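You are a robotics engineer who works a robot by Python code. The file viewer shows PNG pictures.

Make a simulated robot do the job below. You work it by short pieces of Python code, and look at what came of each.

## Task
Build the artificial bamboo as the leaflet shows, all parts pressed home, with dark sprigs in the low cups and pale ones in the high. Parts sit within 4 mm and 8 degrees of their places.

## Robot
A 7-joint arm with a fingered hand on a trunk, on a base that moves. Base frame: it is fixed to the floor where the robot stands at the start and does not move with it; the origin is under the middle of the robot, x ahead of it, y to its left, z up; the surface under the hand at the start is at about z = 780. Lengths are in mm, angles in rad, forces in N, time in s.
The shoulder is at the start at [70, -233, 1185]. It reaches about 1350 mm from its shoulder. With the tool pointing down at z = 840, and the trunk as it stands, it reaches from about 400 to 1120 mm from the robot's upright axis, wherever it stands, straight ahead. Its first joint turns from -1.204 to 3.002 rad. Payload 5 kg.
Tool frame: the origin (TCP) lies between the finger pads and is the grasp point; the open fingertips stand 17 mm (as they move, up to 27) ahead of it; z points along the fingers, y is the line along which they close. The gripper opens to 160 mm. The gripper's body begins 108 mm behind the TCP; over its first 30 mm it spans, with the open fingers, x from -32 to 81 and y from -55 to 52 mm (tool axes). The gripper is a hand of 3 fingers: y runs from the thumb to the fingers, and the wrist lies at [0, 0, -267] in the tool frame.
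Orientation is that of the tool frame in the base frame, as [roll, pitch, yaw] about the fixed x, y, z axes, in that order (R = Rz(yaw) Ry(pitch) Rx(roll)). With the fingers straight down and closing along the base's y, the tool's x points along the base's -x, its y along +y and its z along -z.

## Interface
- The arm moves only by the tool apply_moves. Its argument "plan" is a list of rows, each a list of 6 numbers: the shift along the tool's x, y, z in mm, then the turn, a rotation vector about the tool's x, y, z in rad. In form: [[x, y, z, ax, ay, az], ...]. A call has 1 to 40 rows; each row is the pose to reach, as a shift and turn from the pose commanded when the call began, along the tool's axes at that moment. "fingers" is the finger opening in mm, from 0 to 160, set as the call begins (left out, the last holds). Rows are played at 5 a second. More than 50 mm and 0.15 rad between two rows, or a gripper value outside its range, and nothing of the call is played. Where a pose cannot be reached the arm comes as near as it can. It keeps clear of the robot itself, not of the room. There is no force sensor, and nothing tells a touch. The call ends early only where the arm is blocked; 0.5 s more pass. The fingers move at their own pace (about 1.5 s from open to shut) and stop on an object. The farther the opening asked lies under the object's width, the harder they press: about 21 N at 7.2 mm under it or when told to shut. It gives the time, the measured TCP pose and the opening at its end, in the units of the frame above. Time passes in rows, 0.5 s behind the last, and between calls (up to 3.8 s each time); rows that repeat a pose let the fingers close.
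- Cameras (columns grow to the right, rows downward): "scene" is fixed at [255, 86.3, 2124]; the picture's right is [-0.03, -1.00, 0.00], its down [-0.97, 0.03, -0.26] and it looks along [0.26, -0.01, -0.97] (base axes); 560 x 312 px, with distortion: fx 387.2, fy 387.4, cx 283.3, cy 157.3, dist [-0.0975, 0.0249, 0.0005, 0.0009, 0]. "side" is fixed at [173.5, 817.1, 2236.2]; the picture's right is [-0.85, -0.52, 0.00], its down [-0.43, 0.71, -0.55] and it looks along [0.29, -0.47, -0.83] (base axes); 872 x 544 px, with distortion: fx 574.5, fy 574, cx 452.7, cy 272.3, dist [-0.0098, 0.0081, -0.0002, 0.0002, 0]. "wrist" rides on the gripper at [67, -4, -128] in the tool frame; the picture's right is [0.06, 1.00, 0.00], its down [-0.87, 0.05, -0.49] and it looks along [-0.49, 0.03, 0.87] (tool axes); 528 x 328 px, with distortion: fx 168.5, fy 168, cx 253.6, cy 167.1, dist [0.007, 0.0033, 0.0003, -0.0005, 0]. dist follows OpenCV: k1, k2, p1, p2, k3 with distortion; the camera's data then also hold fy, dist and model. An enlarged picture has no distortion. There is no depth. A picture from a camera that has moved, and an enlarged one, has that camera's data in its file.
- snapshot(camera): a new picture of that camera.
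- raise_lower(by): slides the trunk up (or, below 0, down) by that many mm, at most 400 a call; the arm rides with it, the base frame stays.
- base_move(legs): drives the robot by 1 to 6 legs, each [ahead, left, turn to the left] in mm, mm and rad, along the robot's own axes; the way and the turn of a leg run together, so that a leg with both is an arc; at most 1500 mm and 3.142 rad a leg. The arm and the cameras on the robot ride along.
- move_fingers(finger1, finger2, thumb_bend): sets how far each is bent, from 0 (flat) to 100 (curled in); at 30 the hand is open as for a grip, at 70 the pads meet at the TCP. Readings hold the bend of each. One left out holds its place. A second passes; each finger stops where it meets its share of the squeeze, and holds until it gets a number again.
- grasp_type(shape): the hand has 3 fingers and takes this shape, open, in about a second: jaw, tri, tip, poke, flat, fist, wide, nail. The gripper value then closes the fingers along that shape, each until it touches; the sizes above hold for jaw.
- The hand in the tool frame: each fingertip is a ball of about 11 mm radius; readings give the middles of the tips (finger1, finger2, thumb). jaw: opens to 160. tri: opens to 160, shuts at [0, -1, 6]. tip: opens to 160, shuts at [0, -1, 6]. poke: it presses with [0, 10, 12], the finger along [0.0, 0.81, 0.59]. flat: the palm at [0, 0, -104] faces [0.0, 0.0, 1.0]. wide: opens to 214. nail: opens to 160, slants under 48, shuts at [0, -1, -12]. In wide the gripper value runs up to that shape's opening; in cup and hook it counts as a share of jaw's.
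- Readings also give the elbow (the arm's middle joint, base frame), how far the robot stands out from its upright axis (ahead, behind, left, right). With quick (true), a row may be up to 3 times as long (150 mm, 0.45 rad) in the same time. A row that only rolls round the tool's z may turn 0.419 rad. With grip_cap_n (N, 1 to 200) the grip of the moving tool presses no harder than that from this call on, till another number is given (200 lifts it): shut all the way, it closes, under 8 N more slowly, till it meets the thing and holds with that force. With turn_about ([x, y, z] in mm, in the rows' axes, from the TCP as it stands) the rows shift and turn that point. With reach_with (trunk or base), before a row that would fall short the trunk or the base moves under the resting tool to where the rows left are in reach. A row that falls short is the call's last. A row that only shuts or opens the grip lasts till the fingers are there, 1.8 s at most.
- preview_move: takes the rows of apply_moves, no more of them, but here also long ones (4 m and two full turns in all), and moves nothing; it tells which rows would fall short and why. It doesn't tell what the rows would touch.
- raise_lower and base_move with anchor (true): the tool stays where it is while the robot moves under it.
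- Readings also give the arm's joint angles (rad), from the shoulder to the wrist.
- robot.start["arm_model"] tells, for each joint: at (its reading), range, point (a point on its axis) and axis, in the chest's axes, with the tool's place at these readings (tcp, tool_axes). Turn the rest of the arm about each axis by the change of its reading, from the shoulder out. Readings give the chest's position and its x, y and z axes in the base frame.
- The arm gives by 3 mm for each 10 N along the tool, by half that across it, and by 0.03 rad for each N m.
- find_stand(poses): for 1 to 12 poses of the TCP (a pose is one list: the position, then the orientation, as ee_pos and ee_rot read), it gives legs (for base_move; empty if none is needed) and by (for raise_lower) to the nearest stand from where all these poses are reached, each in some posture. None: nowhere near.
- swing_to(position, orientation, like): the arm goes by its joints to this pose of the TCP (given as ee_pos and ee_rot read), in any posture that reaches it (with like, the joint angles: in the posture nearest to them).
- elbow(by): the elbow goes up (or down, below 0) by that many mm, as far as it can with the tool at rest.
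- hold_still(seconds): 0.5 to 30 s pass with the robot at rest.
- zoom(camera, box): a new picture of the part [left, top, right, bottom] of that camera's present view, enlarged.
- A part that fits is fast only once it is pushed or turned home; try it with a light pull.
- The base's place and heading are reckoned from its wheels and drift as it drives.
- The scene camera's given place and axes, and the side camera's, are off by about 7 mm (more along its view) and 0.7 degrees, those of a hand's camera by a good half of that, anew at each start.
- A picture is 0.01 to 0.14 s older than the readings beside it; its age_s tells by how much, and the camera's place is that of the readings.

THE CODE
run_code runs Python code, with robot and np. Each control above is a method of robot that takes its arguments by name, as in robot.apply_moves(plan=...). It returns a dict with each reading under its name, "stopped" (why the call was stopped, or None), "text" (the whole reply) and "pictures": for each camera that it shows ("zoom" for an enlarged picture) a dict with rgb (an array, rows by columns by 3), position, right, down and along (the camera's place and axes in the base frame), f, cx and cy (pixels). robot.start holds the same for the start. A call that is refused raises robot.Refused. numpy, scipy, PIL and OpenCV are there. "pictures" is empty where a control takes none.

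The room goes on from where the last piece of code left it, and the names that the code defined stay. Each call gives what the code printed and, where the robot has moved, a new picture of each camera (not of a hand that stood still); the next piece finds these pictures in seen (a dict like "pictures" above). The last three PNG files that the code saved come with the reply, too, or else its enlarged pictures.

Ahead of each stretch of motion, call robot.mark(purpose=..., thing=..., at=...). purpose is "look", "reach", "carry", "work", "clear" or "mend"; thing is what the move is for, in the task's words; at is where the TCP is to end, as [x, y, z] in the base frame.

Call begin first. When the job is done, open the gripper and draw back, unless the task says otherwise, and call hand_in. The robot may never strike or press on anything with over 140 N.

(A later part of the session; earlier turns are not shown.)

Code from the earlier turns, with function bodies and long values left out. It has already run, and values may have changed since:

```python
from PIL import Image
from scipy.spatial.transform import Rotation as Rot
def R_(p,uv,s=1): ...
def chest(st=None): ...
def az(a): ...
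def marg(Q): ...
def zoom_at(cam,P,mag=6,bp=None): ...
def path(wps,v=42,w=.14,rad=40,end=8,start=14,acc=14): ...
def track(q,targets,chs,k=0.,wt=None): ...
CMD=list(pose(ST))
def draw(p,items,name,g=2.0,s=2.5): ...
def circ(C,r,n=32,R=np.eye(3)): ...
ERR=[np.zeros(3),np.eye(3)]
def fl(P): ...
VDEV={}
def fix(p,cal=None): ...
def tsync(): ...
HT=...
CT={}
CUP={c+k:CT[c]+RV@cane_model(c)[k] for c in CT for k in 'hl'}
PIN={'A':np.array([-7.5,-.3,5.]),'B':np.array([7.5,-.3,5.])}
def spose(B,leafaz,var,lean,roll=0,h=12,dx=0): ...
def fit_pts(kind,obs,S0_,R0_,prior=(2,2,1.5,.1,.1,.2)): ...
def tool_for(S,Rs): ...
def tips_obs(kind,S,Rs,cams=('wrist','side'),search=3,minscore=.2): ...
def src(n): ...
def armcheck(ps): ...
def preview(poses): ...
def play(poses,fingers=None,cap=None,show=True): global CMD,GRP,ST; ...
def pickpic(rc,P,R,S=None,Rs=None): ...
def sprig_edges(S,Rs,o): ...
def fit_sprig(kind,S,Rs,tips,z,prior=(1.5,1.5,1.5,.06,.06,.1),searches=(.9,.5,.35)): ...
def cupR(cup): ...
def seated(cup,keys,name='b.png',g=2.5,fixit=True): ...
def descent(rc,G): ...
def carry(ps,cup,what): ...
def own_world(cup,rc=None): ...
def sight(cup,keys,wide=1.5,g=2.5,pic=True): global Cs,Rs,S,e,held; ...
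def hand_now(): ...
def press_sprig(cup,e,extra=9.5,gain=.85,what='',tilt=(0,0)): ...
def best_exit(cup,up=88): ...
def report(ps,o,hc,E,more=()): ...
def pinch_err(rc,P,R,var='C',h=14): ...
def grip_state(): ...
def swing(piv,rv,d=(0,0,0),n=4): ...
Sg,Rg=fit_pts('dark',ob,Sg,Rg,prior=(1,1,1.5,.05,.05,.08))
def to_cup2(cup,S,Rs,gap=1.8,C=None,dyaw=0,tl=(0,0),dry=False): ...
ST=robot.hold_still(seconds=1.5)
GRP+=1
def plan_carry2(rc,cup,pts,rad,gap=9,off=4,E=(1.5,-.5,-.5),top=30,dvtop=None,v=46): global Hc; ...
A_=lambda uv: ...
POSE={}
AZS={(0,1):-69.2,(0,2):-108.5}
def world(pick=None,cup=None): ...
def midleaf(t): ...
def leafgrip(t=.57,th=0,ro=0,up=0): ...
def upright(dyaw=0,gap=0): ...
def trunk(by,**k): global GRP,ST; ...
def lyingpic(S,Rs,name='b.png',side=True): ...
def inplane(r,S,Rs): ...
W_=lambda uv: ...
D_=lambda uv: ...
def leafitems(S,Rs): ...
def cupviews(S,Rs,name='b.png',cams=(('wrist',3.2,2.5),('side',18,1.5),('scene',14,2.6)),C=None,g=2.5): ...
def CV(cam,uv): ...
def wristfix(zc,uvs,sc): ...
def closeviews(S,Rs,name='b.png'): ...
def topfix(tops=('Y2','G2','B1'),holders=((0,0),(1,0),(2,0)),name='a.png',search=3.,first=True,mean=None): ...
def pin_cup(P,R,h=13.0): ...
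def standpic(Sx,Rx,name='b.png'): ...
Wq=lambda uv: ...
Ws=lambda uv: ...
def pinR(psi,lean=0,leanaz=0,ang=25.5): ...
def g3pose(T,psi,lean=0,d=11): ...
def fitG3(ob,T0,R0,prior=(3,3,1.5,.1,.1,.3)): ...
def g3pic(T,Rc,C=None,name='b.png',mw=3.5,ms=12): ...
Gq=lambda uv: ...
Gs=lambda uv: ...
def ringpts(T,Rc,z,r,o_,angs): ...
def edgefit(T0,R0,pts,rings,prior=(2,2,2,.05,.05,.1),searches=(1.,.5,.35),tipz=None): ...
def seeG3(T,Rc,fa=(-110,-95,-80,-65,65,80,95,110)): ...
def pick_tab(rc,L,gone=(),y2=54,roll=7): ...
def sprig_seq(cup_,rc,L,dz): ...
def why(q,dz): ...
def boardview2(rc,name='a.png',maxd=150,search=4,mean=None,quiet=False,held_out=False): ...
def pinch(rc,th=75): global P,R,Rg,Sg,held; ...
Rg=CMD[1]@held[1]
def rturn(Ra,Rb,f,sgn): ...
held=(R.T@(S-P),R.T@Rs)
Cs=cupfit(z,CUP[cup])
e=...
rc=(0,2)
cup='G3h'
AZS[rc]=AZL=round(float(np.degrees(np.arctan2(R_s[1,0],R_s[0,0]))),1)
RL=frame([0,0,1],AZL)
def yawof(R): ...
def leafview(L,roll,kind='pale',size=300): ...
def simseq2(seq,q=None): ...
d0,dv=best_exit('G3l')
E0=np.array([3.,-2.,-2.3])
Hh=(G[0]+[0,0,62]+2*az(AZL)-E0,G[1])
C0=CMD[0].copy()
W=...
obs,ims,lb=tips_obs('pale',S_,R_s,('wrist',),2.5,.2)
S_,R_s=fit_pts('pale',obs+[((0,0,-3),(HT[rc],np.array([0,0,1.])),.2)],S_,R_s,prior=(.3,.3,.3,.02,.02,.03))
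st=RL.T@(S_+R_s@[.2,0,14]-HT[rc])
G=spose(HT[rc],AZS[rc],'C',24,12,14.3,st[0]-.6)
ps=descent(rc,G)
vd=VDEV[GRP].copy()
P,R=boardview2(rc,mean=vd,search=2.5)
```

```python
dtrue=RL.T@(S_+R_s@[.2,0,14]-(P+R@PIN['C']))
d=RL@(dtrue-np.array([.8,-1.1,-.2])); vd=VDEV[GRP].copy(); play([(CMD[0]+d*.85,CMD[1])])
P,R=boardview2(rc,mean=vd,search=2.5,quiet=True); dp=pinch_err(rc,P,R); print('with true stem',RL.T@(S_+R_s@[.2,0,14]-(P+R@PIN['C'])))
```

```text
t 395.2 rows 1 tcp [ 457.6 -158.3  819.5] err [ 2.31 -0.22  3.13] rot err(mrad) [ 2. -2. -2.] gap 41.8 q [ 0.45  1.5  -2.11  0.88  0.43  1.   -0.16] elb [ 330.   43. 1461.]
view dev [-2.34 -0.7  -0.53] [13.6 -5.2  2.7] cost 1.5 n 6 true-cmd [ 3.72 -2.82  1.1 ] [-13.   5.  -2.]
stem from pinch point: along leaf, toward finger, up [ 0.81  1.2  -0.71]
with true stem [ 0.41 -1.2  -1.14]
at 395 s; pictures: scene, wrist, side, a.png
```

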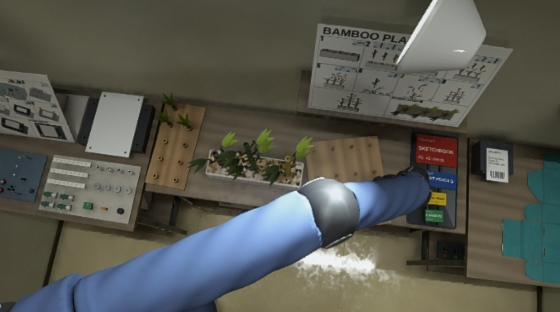

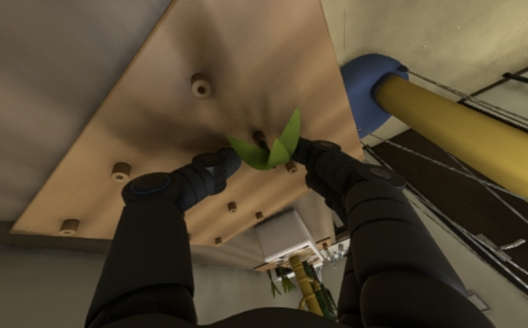

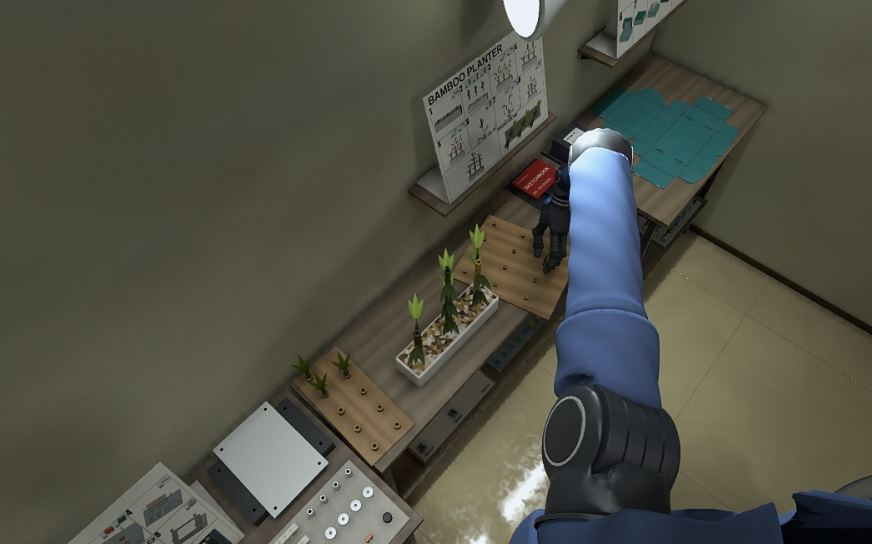

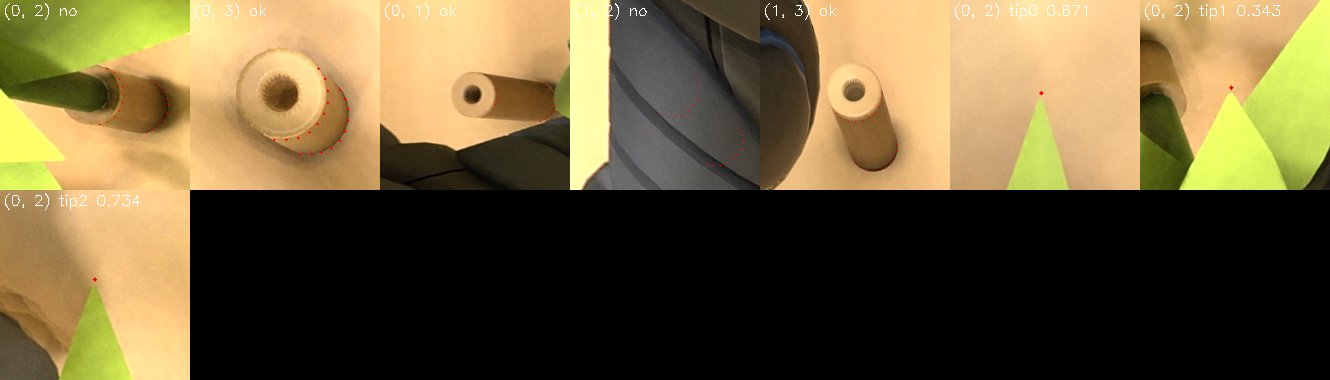

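```python
pinch(rc,th=74)
print(np.degrees(Rg[:2,2]),Sg-HT[rc])
```

```text
bend [70.0, 48.0, 72.0] tips [[14.8, 14.0, 2.9], [-14.9, 55.0, 5.0], [-0.8, -5.1, 1.8]] gap 9.4
view dev [-3.05 -1.61 -0.09] [ 8.4 -2.8  1.2] cost 0.2 n 2 true-cmd [ 2.5  -2.5   0.27] [-7.  3. -2.]
mask seed [3.5 0.1 0.1] -4.6
resid [('tip0', 0.14), ('tip1', 3.81), ('tip2', 0.39), ('pt', 0.21)] seat [ 449.61 -161.06  798.13] tilt [-2.14 -0.66] yaw -102.8 peg sd [0.32 0.39 0.61]
held [11.09  0.4  16.94] roll 5.1
pinch line ahead of stem 0.6 height 15.7 tips in sprig axes [  2.83 -11.25  16.16] [-1.89 12.96 15.14]
[-2.14 -0.66] [0.01 0.19 0.83]
at 397 s; pictures: scene, wrist, side, a.png, b.png
```

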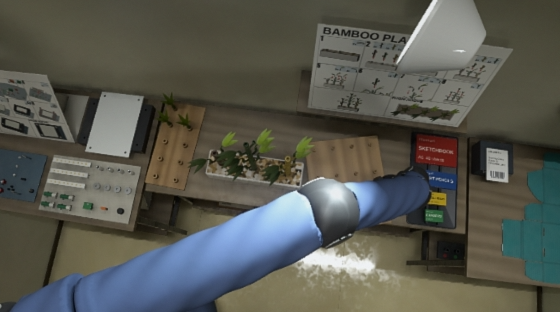

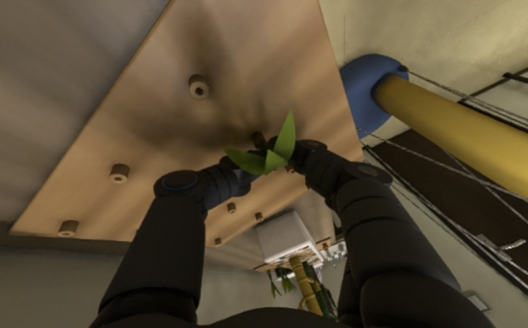

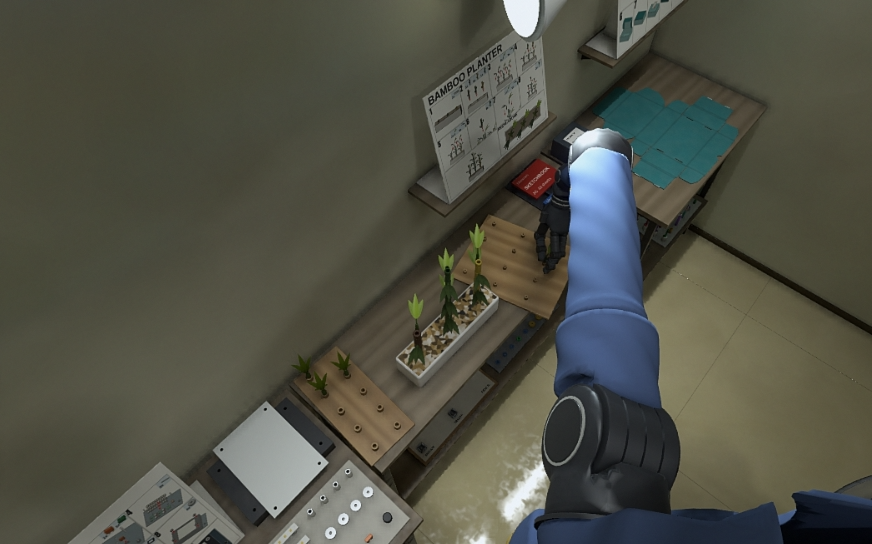

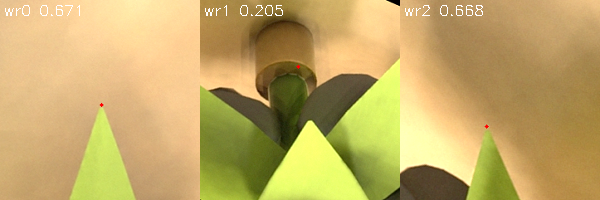

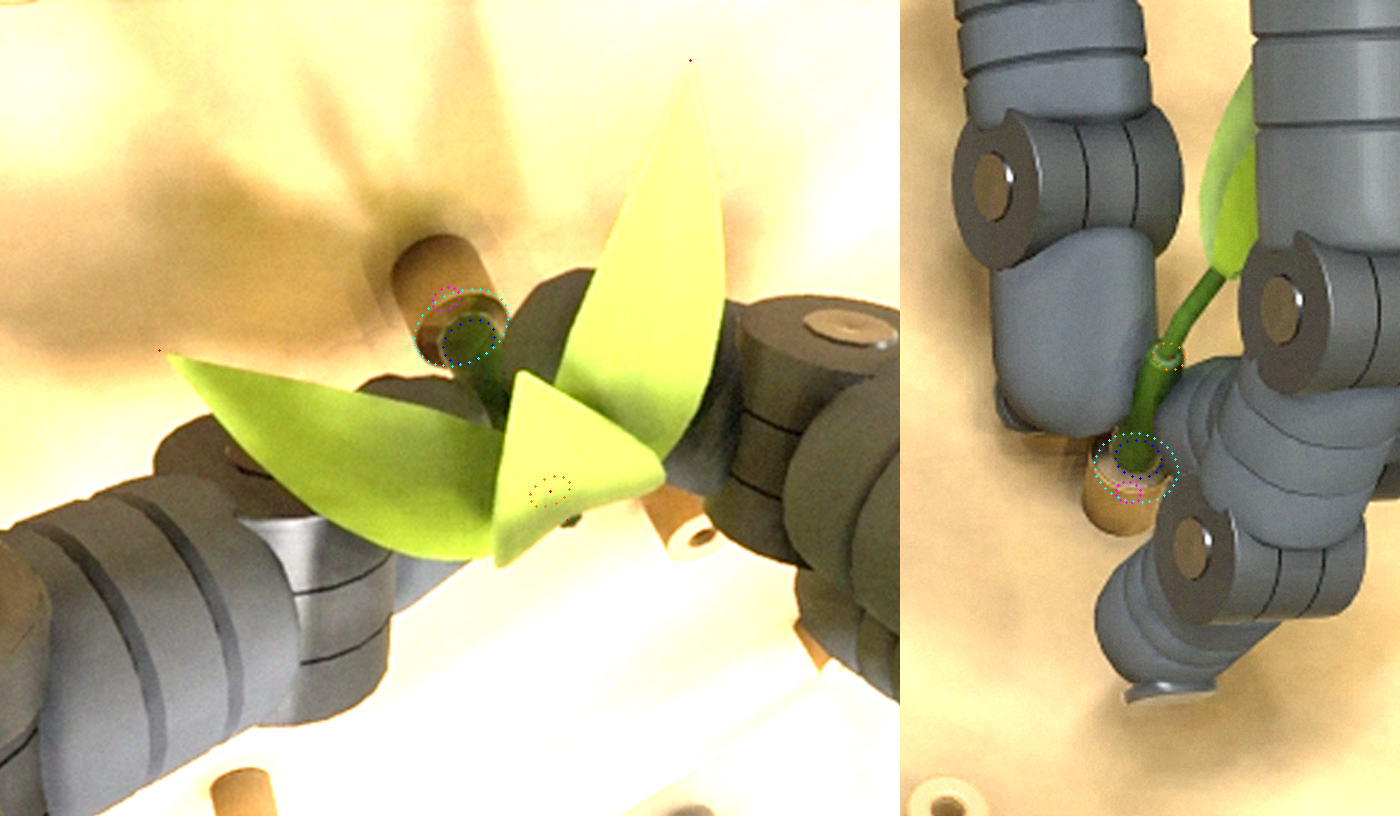

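```python
DY=[0]; TL=[0,0]
robot.mark(purpose='carry',thing='pale sprig',at=fl(tool_for(CUP[cup],cupR(cup))[0]))
piv=Sg+Rg@[0,0,-3.5]; rv=np.cross(Rg[:,2],[0,0,1.])*.9
ps=swing(piv,rv,d=(0,0,1),n=2); p1,r1=ps[-1]
ps+=[(p1+[0,0,z],r1) for z in (3,8,15,25,38)]
print(armcheck(ps)); assert preview(ps).startswith('every row')
vd=VDEV[GRP].copy(); play(ps); print(ST['bend'],ST['fingertips'])
P,R=boardview2(rc,mean=vd*.8,held_out=True,search=4,name=None,quiet=True)
S,Rs=P+R@held[0],R@held[1]; pickpic(rc,P,R,S,Rs)
```

```text
('arm clearance', 75, 6, 'q end', array([ 0.74,  1.58, -2.21,  0.97, -0.01,  1.03, -0.49]), 'marg', 0.34)
t 398.9 rows 7 tcp [ 457.1 -157.7  857.2] err [1.08 0.15 2.11] rot err(mrad) [ 3. -6. -2.] gap 9.3 q [ 0.7   1.6  -2.14  0.99 -0.06  1.02 -0.53] elb [ 314.   28. 1513.]
[69.0, 48.0, 72.0] [[14.8, 15.3, 3.2], [-14.9, 55.0, 5.0], [-0.3, -2.9, 1.9]]
view dev [-3.48 -1.48 -0.87] [ 7.6 -1.8 -2. ] cost 0.9 n 3 true-cmd [ 3.2  -2.57 -0.18] [-6. -3.  0.]
at 399 s; pictures: scene, wrist, side, b.png
```

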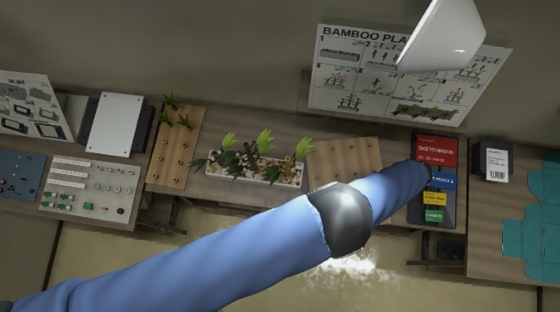

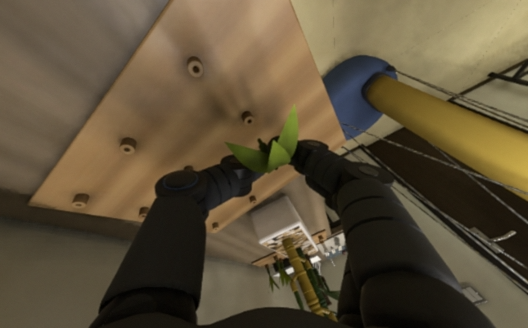

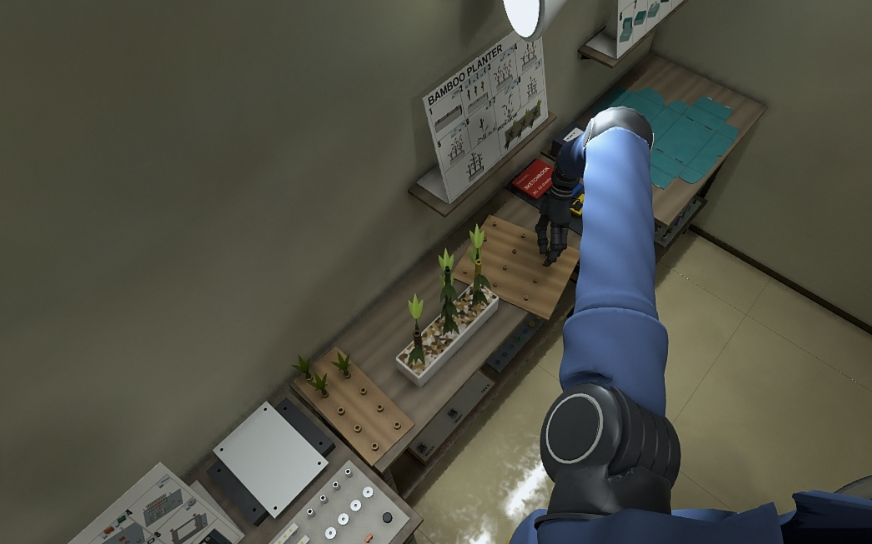

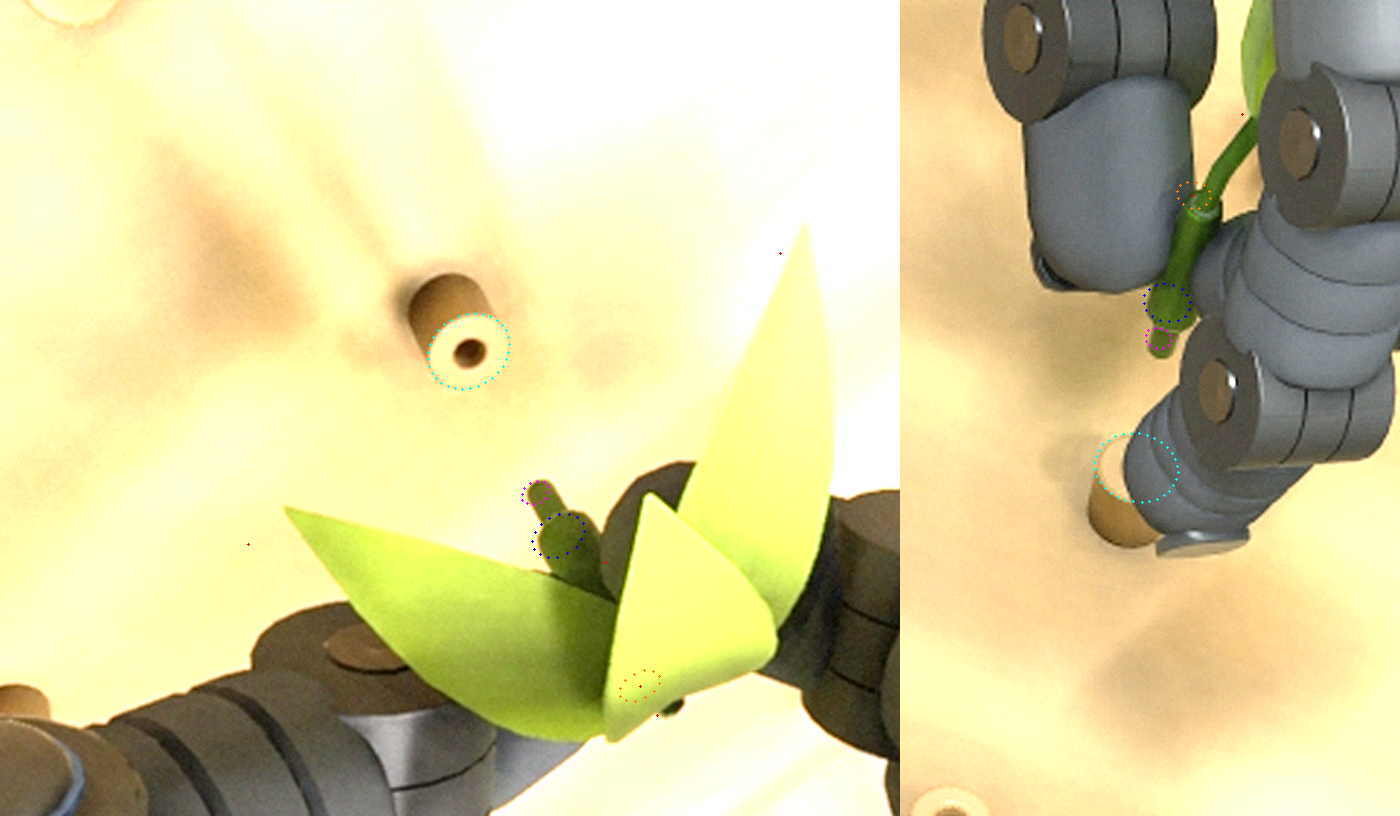

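```python
kind='pale'; q=pickpic.q['wrist']
tp=[('tip0',R_(q,(806+160,223),2.5),.2),('tip2',R_(q,(283+160,506),2.5),.2),('tip1',R_(q,(646+160,491),2.5),.3)]
S,Rs=fit_pts(kind,tp,S,Rs,prior=(.8,.8,.8,.06,.06,.1))
z=zoom_at('wrist',S+[0,0,-4],7); S,Rs=fit_sprig(kind,S,Rs,tp,z)
h0=held; held=(R.T@(S-P),R.T@Rs); print(held[0]-h0[0],np.degrees(Rot.from_matrix(held[1]@h0[1].T).as_rotvec())); grip_state(); pickpic(rc,P,R,S,Rs)
Rg=Rs
for mid in ((440,60,1130),(455,50,1150)):
    ps=plan_carry2(rc,cup,[((450,-120,990),.1),(mid,.6),((540,130,1185),.95)],[40,50,25],E=(1.5,-1,.5),top=30)
    o=track(ST['joint angles'],ps,chest(ST)); print([round(float(marg(x[0])),2) for x in o])
```

```text
resid [('tip0', 0.03), ('tip2', 0.12), ('tip1', 0.25)] seat [ 450.83 -159.25  836.55] tilt [-2.31 -1.63] yaw -104.1 peg sd [0.75 0.95 0.72]
tips [0.16, 0.07, 0.54] edges [ 0.05 -0.    0.02  0.06  0.02  0.03  0.17  0.15  0.17  0.18  0.17  0.21  0.24  0.23  0.17 -0.04 -0.2  -0.17 -0.26  0.04] tilt [-1.86 -0.85] yaw -103.7 peg sd [0.11 0.43 0.47]
[-0.25  0.81  1.29] [ 0.73 -1.63  0.38]
pinch line ahead of stem 0.7 height 16.8 tips in sprig axes [  3.13 -11.23  17.44] [-1.88 11.88 16.22]
18 rows [('G3', (13.6, 'tht', 17)), ('G2h', (38.0, 'sprig', 17)), ('G3l', (40.9, 'f2t', 17)), ('board', (42.1, 'sprig', 0)), ('shelf', (64.2, 'cam', 14)), ('Y2h', (85.8, 'th', 8))]
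('arm clearance', 42, 9, 'q end', array([ 0.14,  1.82, -0.58,  1.73, -1.36,  0.51, -1.29]), 'marg', 0.09)
every row is in reach
at the seat [('G3', 6.9, 'tht'), ('G3l', 28.5, 'f2t'), ('G2h', 37.1, 'f1t')] lean 23.8 arm (43, 15)
[0.43, 0.51, 0.63, 0.76, 0.72, 0.67, 0.62, 0.57, 0.53, 0.49, 0.4, 0.3, 0.21, 0.16, 0.11, 0.09, 0.1, 0.11]
18 rows [('G3', (13.6, 'tht', 17)), ('G2h', (38.0, 'sprig', 17)), ('G3l', (40.9, 'f2t', 17)), ('board', (42.1, 'sprig', 0)), ('shelf', (64.2, 'cam', 14)), ('Y2h', (90.8, 'th', 8))]
('arm clearance', 26, 9, 'q end', array([ 0.11,  1.83, -0.57,  1.74, -1.34,  0.52, -1.29]), 'marg', 0.11)
every row is in reach
at the seat [('G3', 6.9, 'tht'), ('G3l', 28.5, 'f2t'), ('G2h', 37.1, 'f1t')] lean 23.8 arm (43, 15)
[0.43, 0.51, 0.63, 0.76, 0.73, 0.67, 0.62, 0.57, 0.53, 0.47, 0.39, 0.31, 0.22, 0.17, 0.13, 0.11, 0.12, 0.13]
at 399 s; pictures: scene, wrist, side, b.png
```

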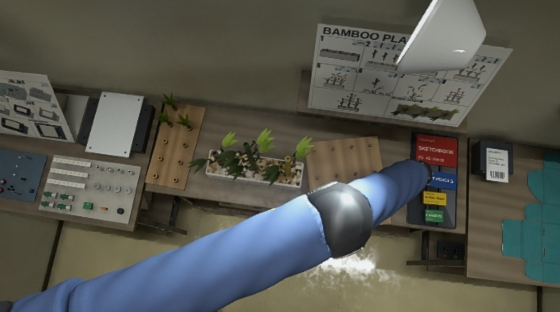

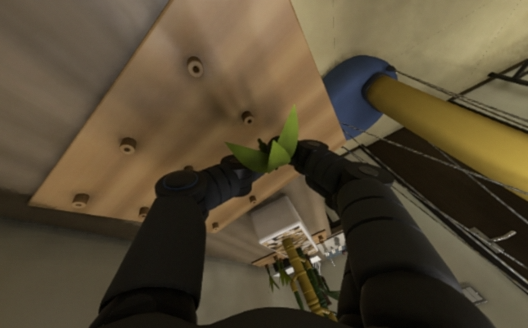

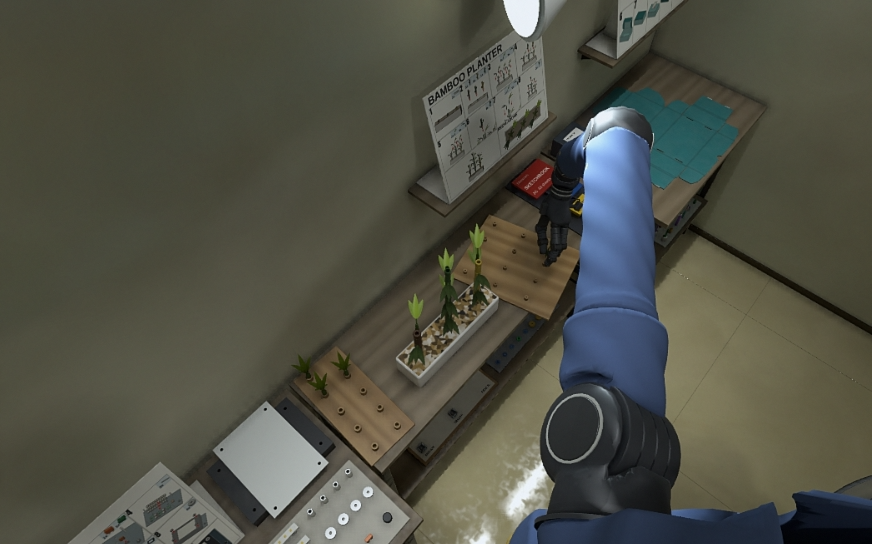

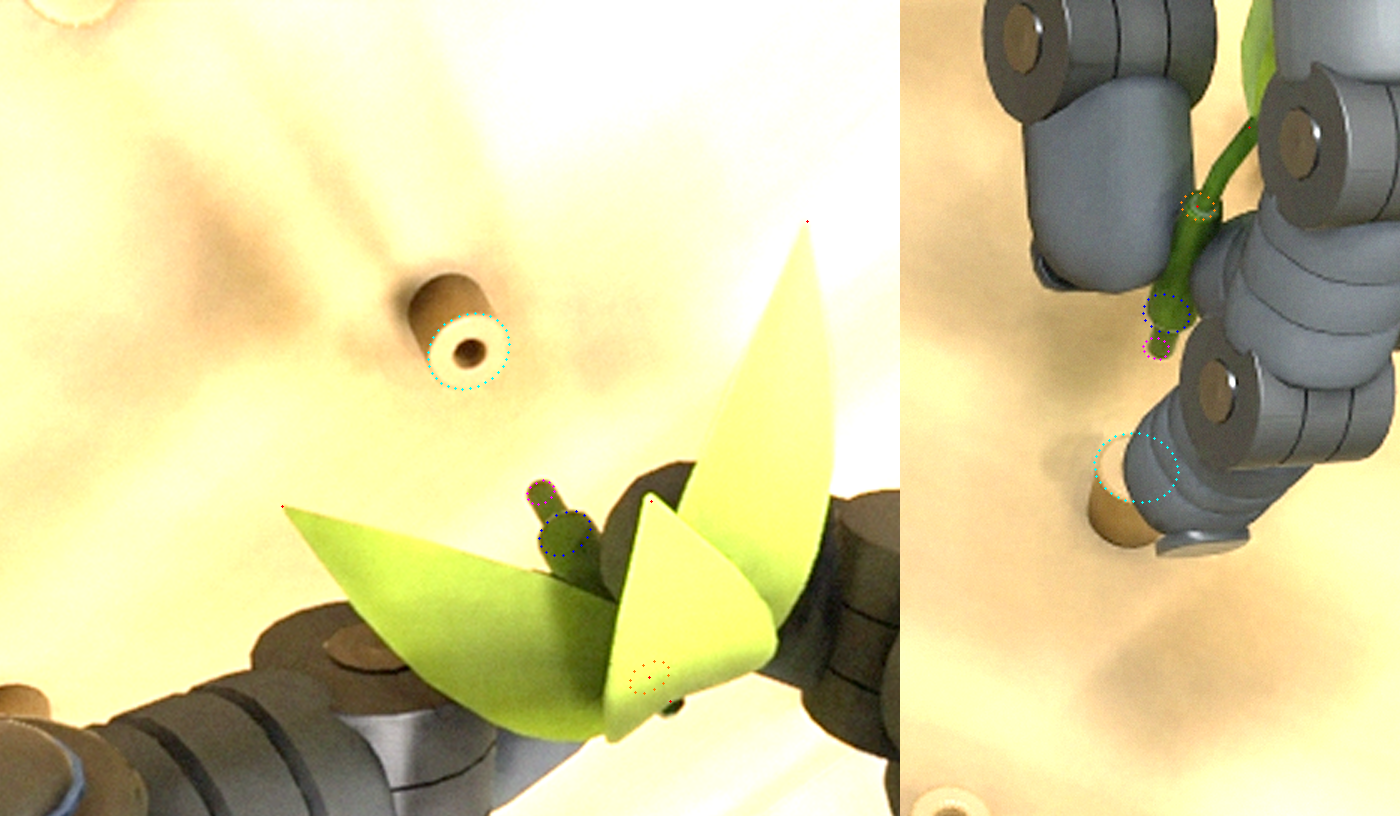

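```python
ps=plan_carry2(rc,cup,[((440,-110,980),.1),((432,60,1115),.6),((535,145,1178),.95)],[40,50,25],E=(1.5,-1,.5),top=28)
carry(ps,cup,'pale sprig')
sight(cup,['Y2t','B1t'],wide=5); grip_state()
```

```text
18 rows [('G3', (13.6, 'tht', 17)), ('G2h', (38.0, 'sprig', 17)), ('G3l', (40.9, 'f2t', 17)), ('board', (42.1, 'sprig', 0)), ('Y2l', (82.3, 'sprig', 11)), ('Y2h', (82.5, 'th', 8))]
('arm clearance', 42, 15, 'q end', array([ 0.16,  1.81, -0.59,  1.73, -1.37,  0.5 , -1.29]), 'marg', 0.08)
every row is in reach
at the seat [('G3', 6.9, 'tht'), ('G3l', 28.5, 'f2t'), ('G2h', 37.1, 'f1t')] lean 23.8 arm (42, 15)
t 403.7 rows 18 tcp [ 589.   182.3 1139.1] err [-1.81 -0.26  1.58] rot err(mrad) [-0. -0.  0.] gap 8.8 q [-0.04  1.94 -0.55  1.78 -1.16  0.6  -1.23] elb [ 345.   75. 1718.]
[68.0, 48.0, 73.0] [[14.2, 15.7, 3.1], [-14.9, 55.0, 5.0], [-0.3, -2.9, 1.9]]
view dev [-0.99 -0.66 -1.49] [ 1.1 -0.8 -2.3] cost 12.4 gravel 8 all 10 true [ 590.65  181.18 1138.75] true-cmd [-0.16 -1.37  1.23] [-4. -4.  1.]
cup seen [-0.55  0.65  0.  ] (0.62, 0.68, 3) -> [-0.27  0.28  0.56] rw.m -0.96
resid [('tip0', 0.03), ('tip2', 0.02)] seat [ 584.05  173.94 1120.01] tilt [-0.53 -0.29] yaw -58.1 peg sd [0.75 0.64 0.55]
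tips [0.09, 0.1] edges [ 0.06 -0.1   0.06 -0.1   0.06 -0.1  -0.15  0.11 -0.3   0.2  -0.02  0.14  0.26  0.29  0.05 -0.07 -0.04 -0.07 -0.06 -0.21] tilt [-0.61 -0.28] yaw -57.8 peg sd [0.21 0.26 0.36]
held [11.08  1.34 18.  ] changed [ 0.25  0.13 -0.23] 2.0 deg; tip-cup [ 0.98 -4.31  9.37]

pinch line ahead of stem 0.1 height 16.8 tips in sprig axes [  2.56 -10.82  17.72] [-2.58 12.16 15.88]
at 404 s; pictures: scene, wrist, side, a.png, b.png
```

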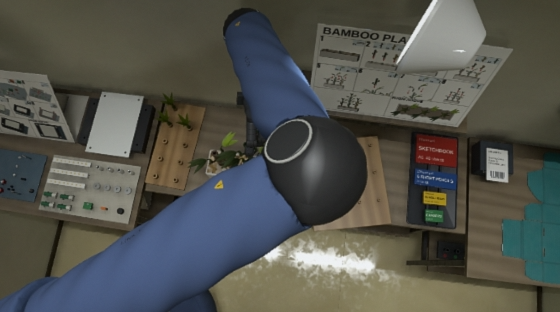

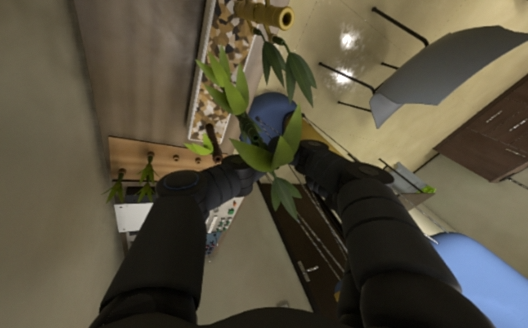

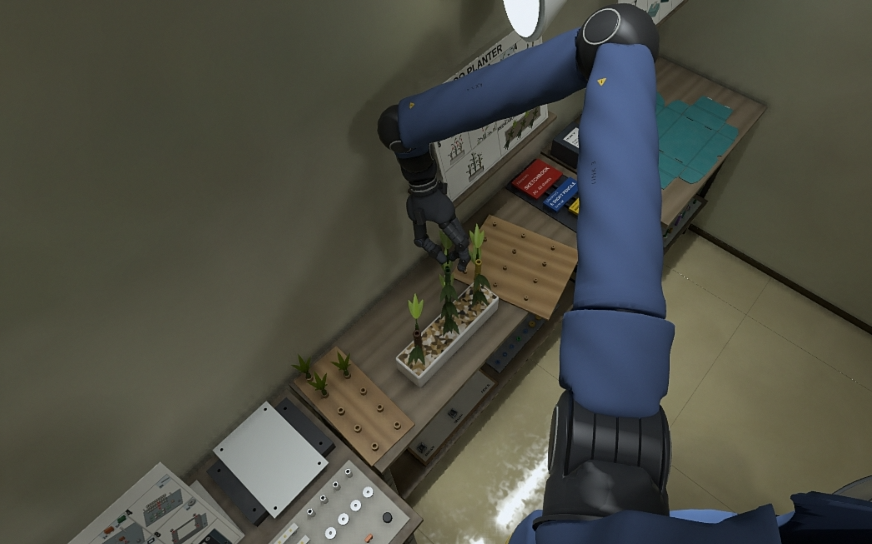

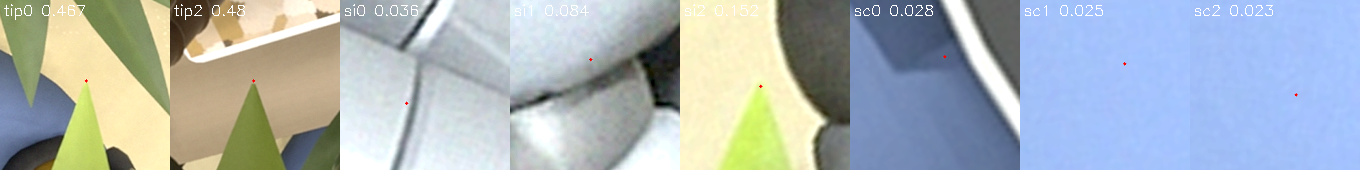

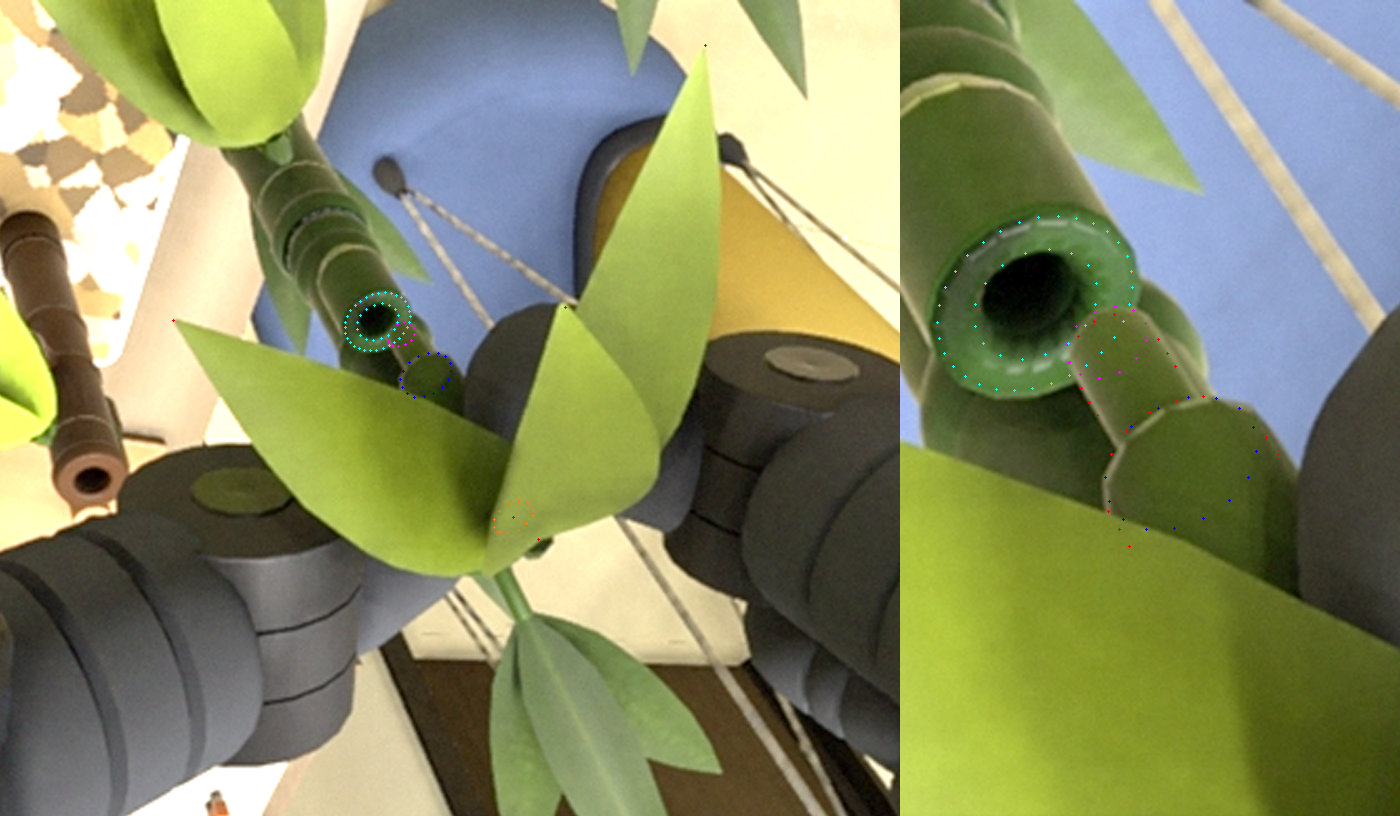

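```python
to_cup2(cup,S,Rs,gap=1.8,C=Cs)
sight(cup,['Y2t','B1t'],wide=1.5); grip_state()
zs=zoom_at('side',S+[0,0,4],20)
a=draw(zs,[(sprig_edges(S,Rs,fix(zs)['position'])[0],(255,0,0)),(circ(Cs,4.9),(0,255,255)),(circ(CT['G3'],7),(0,255,255)),(circ(S+Rs@[0,0,28],2.3,12,Rs),(255,128,0))],None,3,3)[400:1216,1008:1608]
Image.fromarray(a).save('c.png')
```

```text
[('G3', 8.8, 'tht'), ('G3', 7.0, 'tht')] ('arm clearance', 47, 1, 'q end', array([-0.1 ,  1.92, -0.5 ,  1.75, -1.19,  0.58, -1.26]), 'marg', 0.28)
t 404.5 rows 2 tcp [ 590.   186.  1131.4] err [ 0.14 -1.21  1.56] rot err(mrad) [-0. -1. -5.] gap 8.8 q [-0.08  1.93 -0.51  1.78 -1.18  0.58 -1.24] elb [ 353.   73. 1709.]
[[14.2, 15.7, 3.1], [-14.9, 55.0, 5.0], [-0.3, -2.9, 1.9]]
view dev [-0.71 -1.59 -2.38] [ 2.7 -2.7 -0.4] cost 13.8 gravel 10 all 12 true [ 590.5   186.19 1131.28] true-cmd [ 0.65 -1.02  1.44] [-5. -3. -3.]
cup seen [-0.6   0.55  0.  ] (0.65, 0.49, 2) -> [-0.31  0.22  0.52] rw.m -0.96
tips [0.06, 0.08] edges [ 0.17 -0.17  0.19  0.1   0.16  0.13 -0.09  0.02 -0.3  -0.01 -0.02  0.05  0.15  0.22  0.14 -0.09 -0.13 -0.14 -0.09 -0.01] tilt [0.25 0.36] yaw -56.4 peg sd [0.19 0.2  0.29]
held [11.24  1.41 17.97] changed [ 0.15  0.07 -0.02] 0.4 deg; tip-cup [0.72 0.21 2.08]

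pinch line ahead of stem 0.1 height 16.8 tips in sprig axes [  2.51 -10.79  17.65] [-2.68 12.19 15.95]
at 404 s; pictures: scene, wrist, side, a.png, b.png, c.png
```

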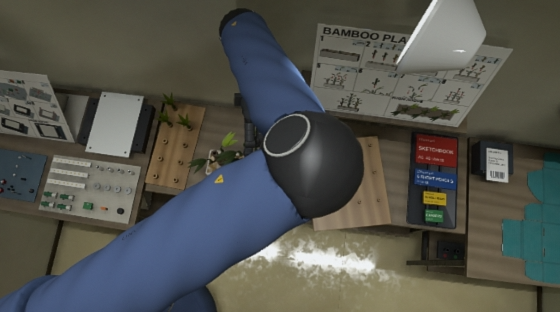

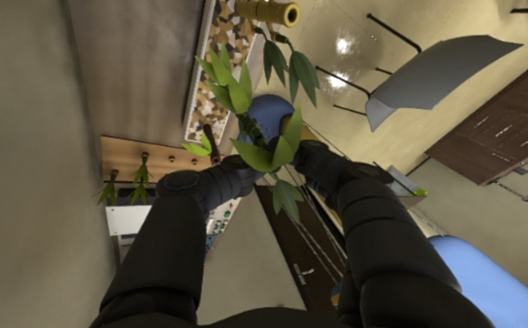

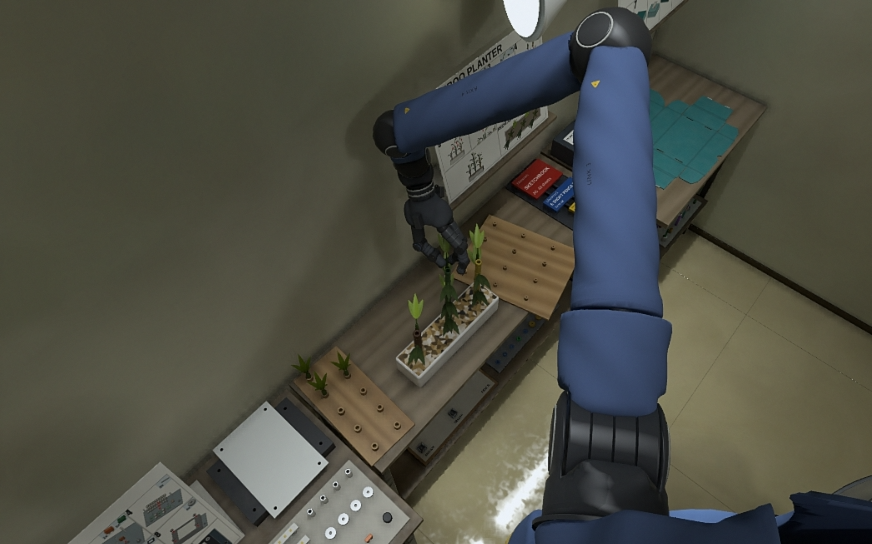

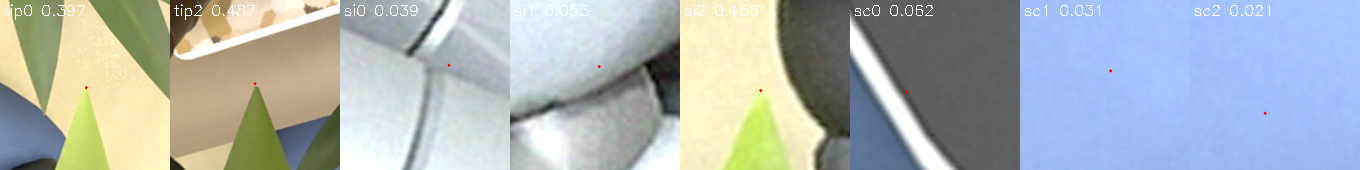

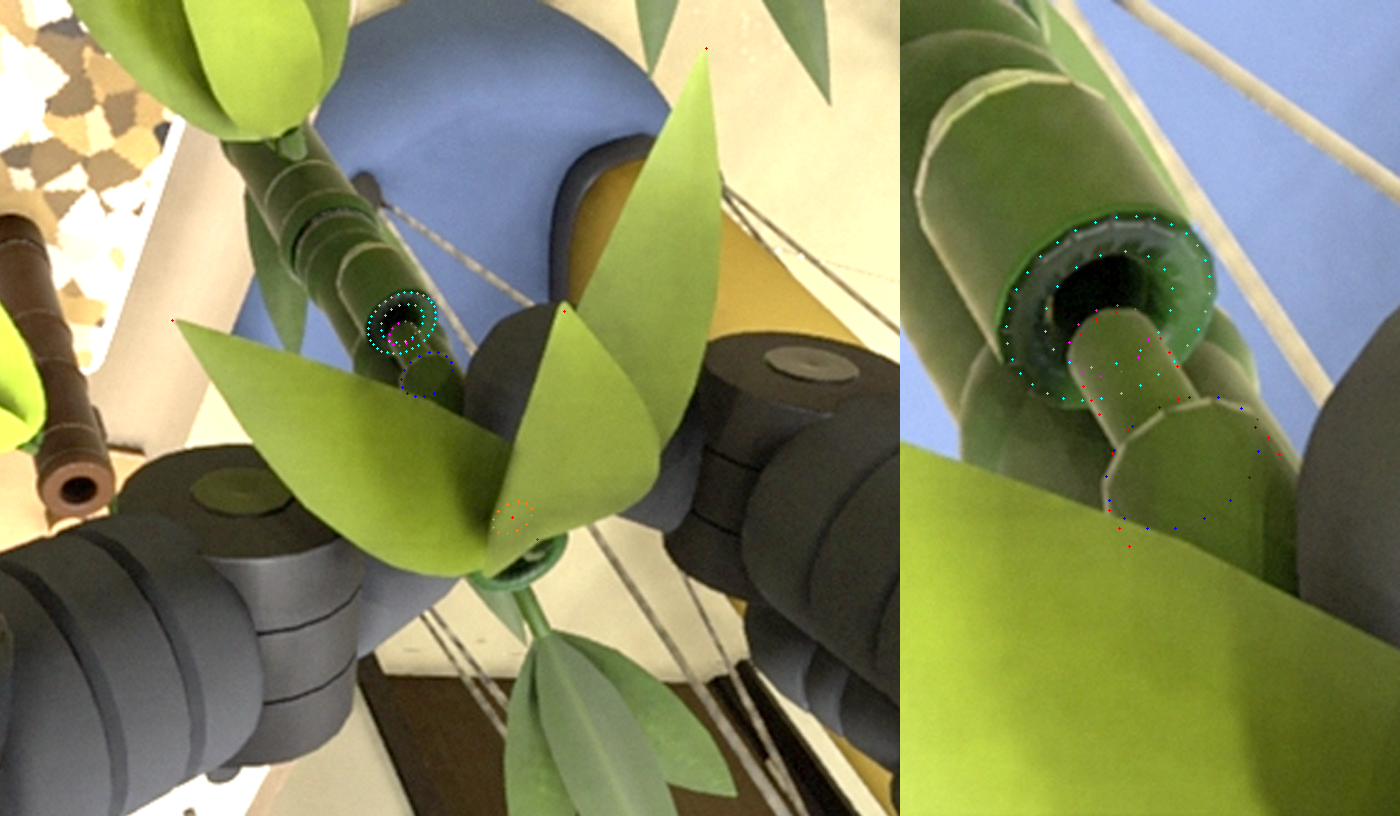

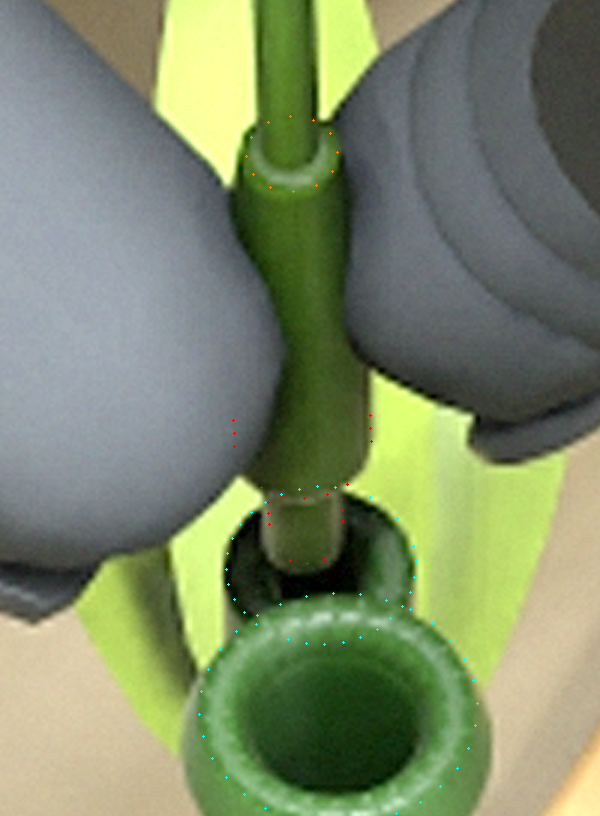

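```python
press_sprig(cup,e,extra=8.5,what='pale sprig',tilt=np.degrees(Rs[:2,2]))
S_,R_s=seated(cup,['Y2t','B1t'])
zs=zoom_at('side',CUP[cup]+[0,0,10],20)
a=draw(zs,[(sprig_edges(S_,R_s,fix(zs)['position'])[0],(255,0,0)),(circ(CUP[cup],4.9),(0,255,255)),(circ(CT['G3'],7),(0,255,255)),(circ(S_+R_s@[0,0,28],2.3,12,R_s),(255,128,0))],None,3,3)[400:1216,1008:1608]
Image.fromarray(a).save('c.png')
```

```text
t 406.1 rows 7 tcp [ 588.7  186.1 1116.4] err [ 0.64 -1.32  5.94] rot err(mrad) [-8.  2. -3.] gap 8.5 q [-0.11  1.91 -0.49  1.76 -1.18  0.56 -1.24] elb [ 361.   76. 1697.]
[68.0, 48.0, 75.0] [[15.1, 16.5, 3.0], [-14.9, 55.0, 5.0], [-0.3, -0.8, -0.5]]
view dev [-0.77 -1.74 -2.03] [ 1.8 -0.8 -2.1] cost 6.7 gravel 10 all 11 true [ 590.23  185.54 1116.5 ] true-cmd [ 2.17 -1.88  6.03] [-9. -2. -3.]
resid [('tip0', 0.02), ('tip2', 0.01), ('pt', 0.03)] seat [ 583.28  177.76 1101.56] tilt [-0.78 -0.65] yaw -57.1 peg sd [0.21 0.22 0.83]
shoulder over cup 0.18 lean toward leaf 0.1 hand past seat 3.53
at 406 s; pictures: scene, wrist, side, a.png, b.png, c.png
```

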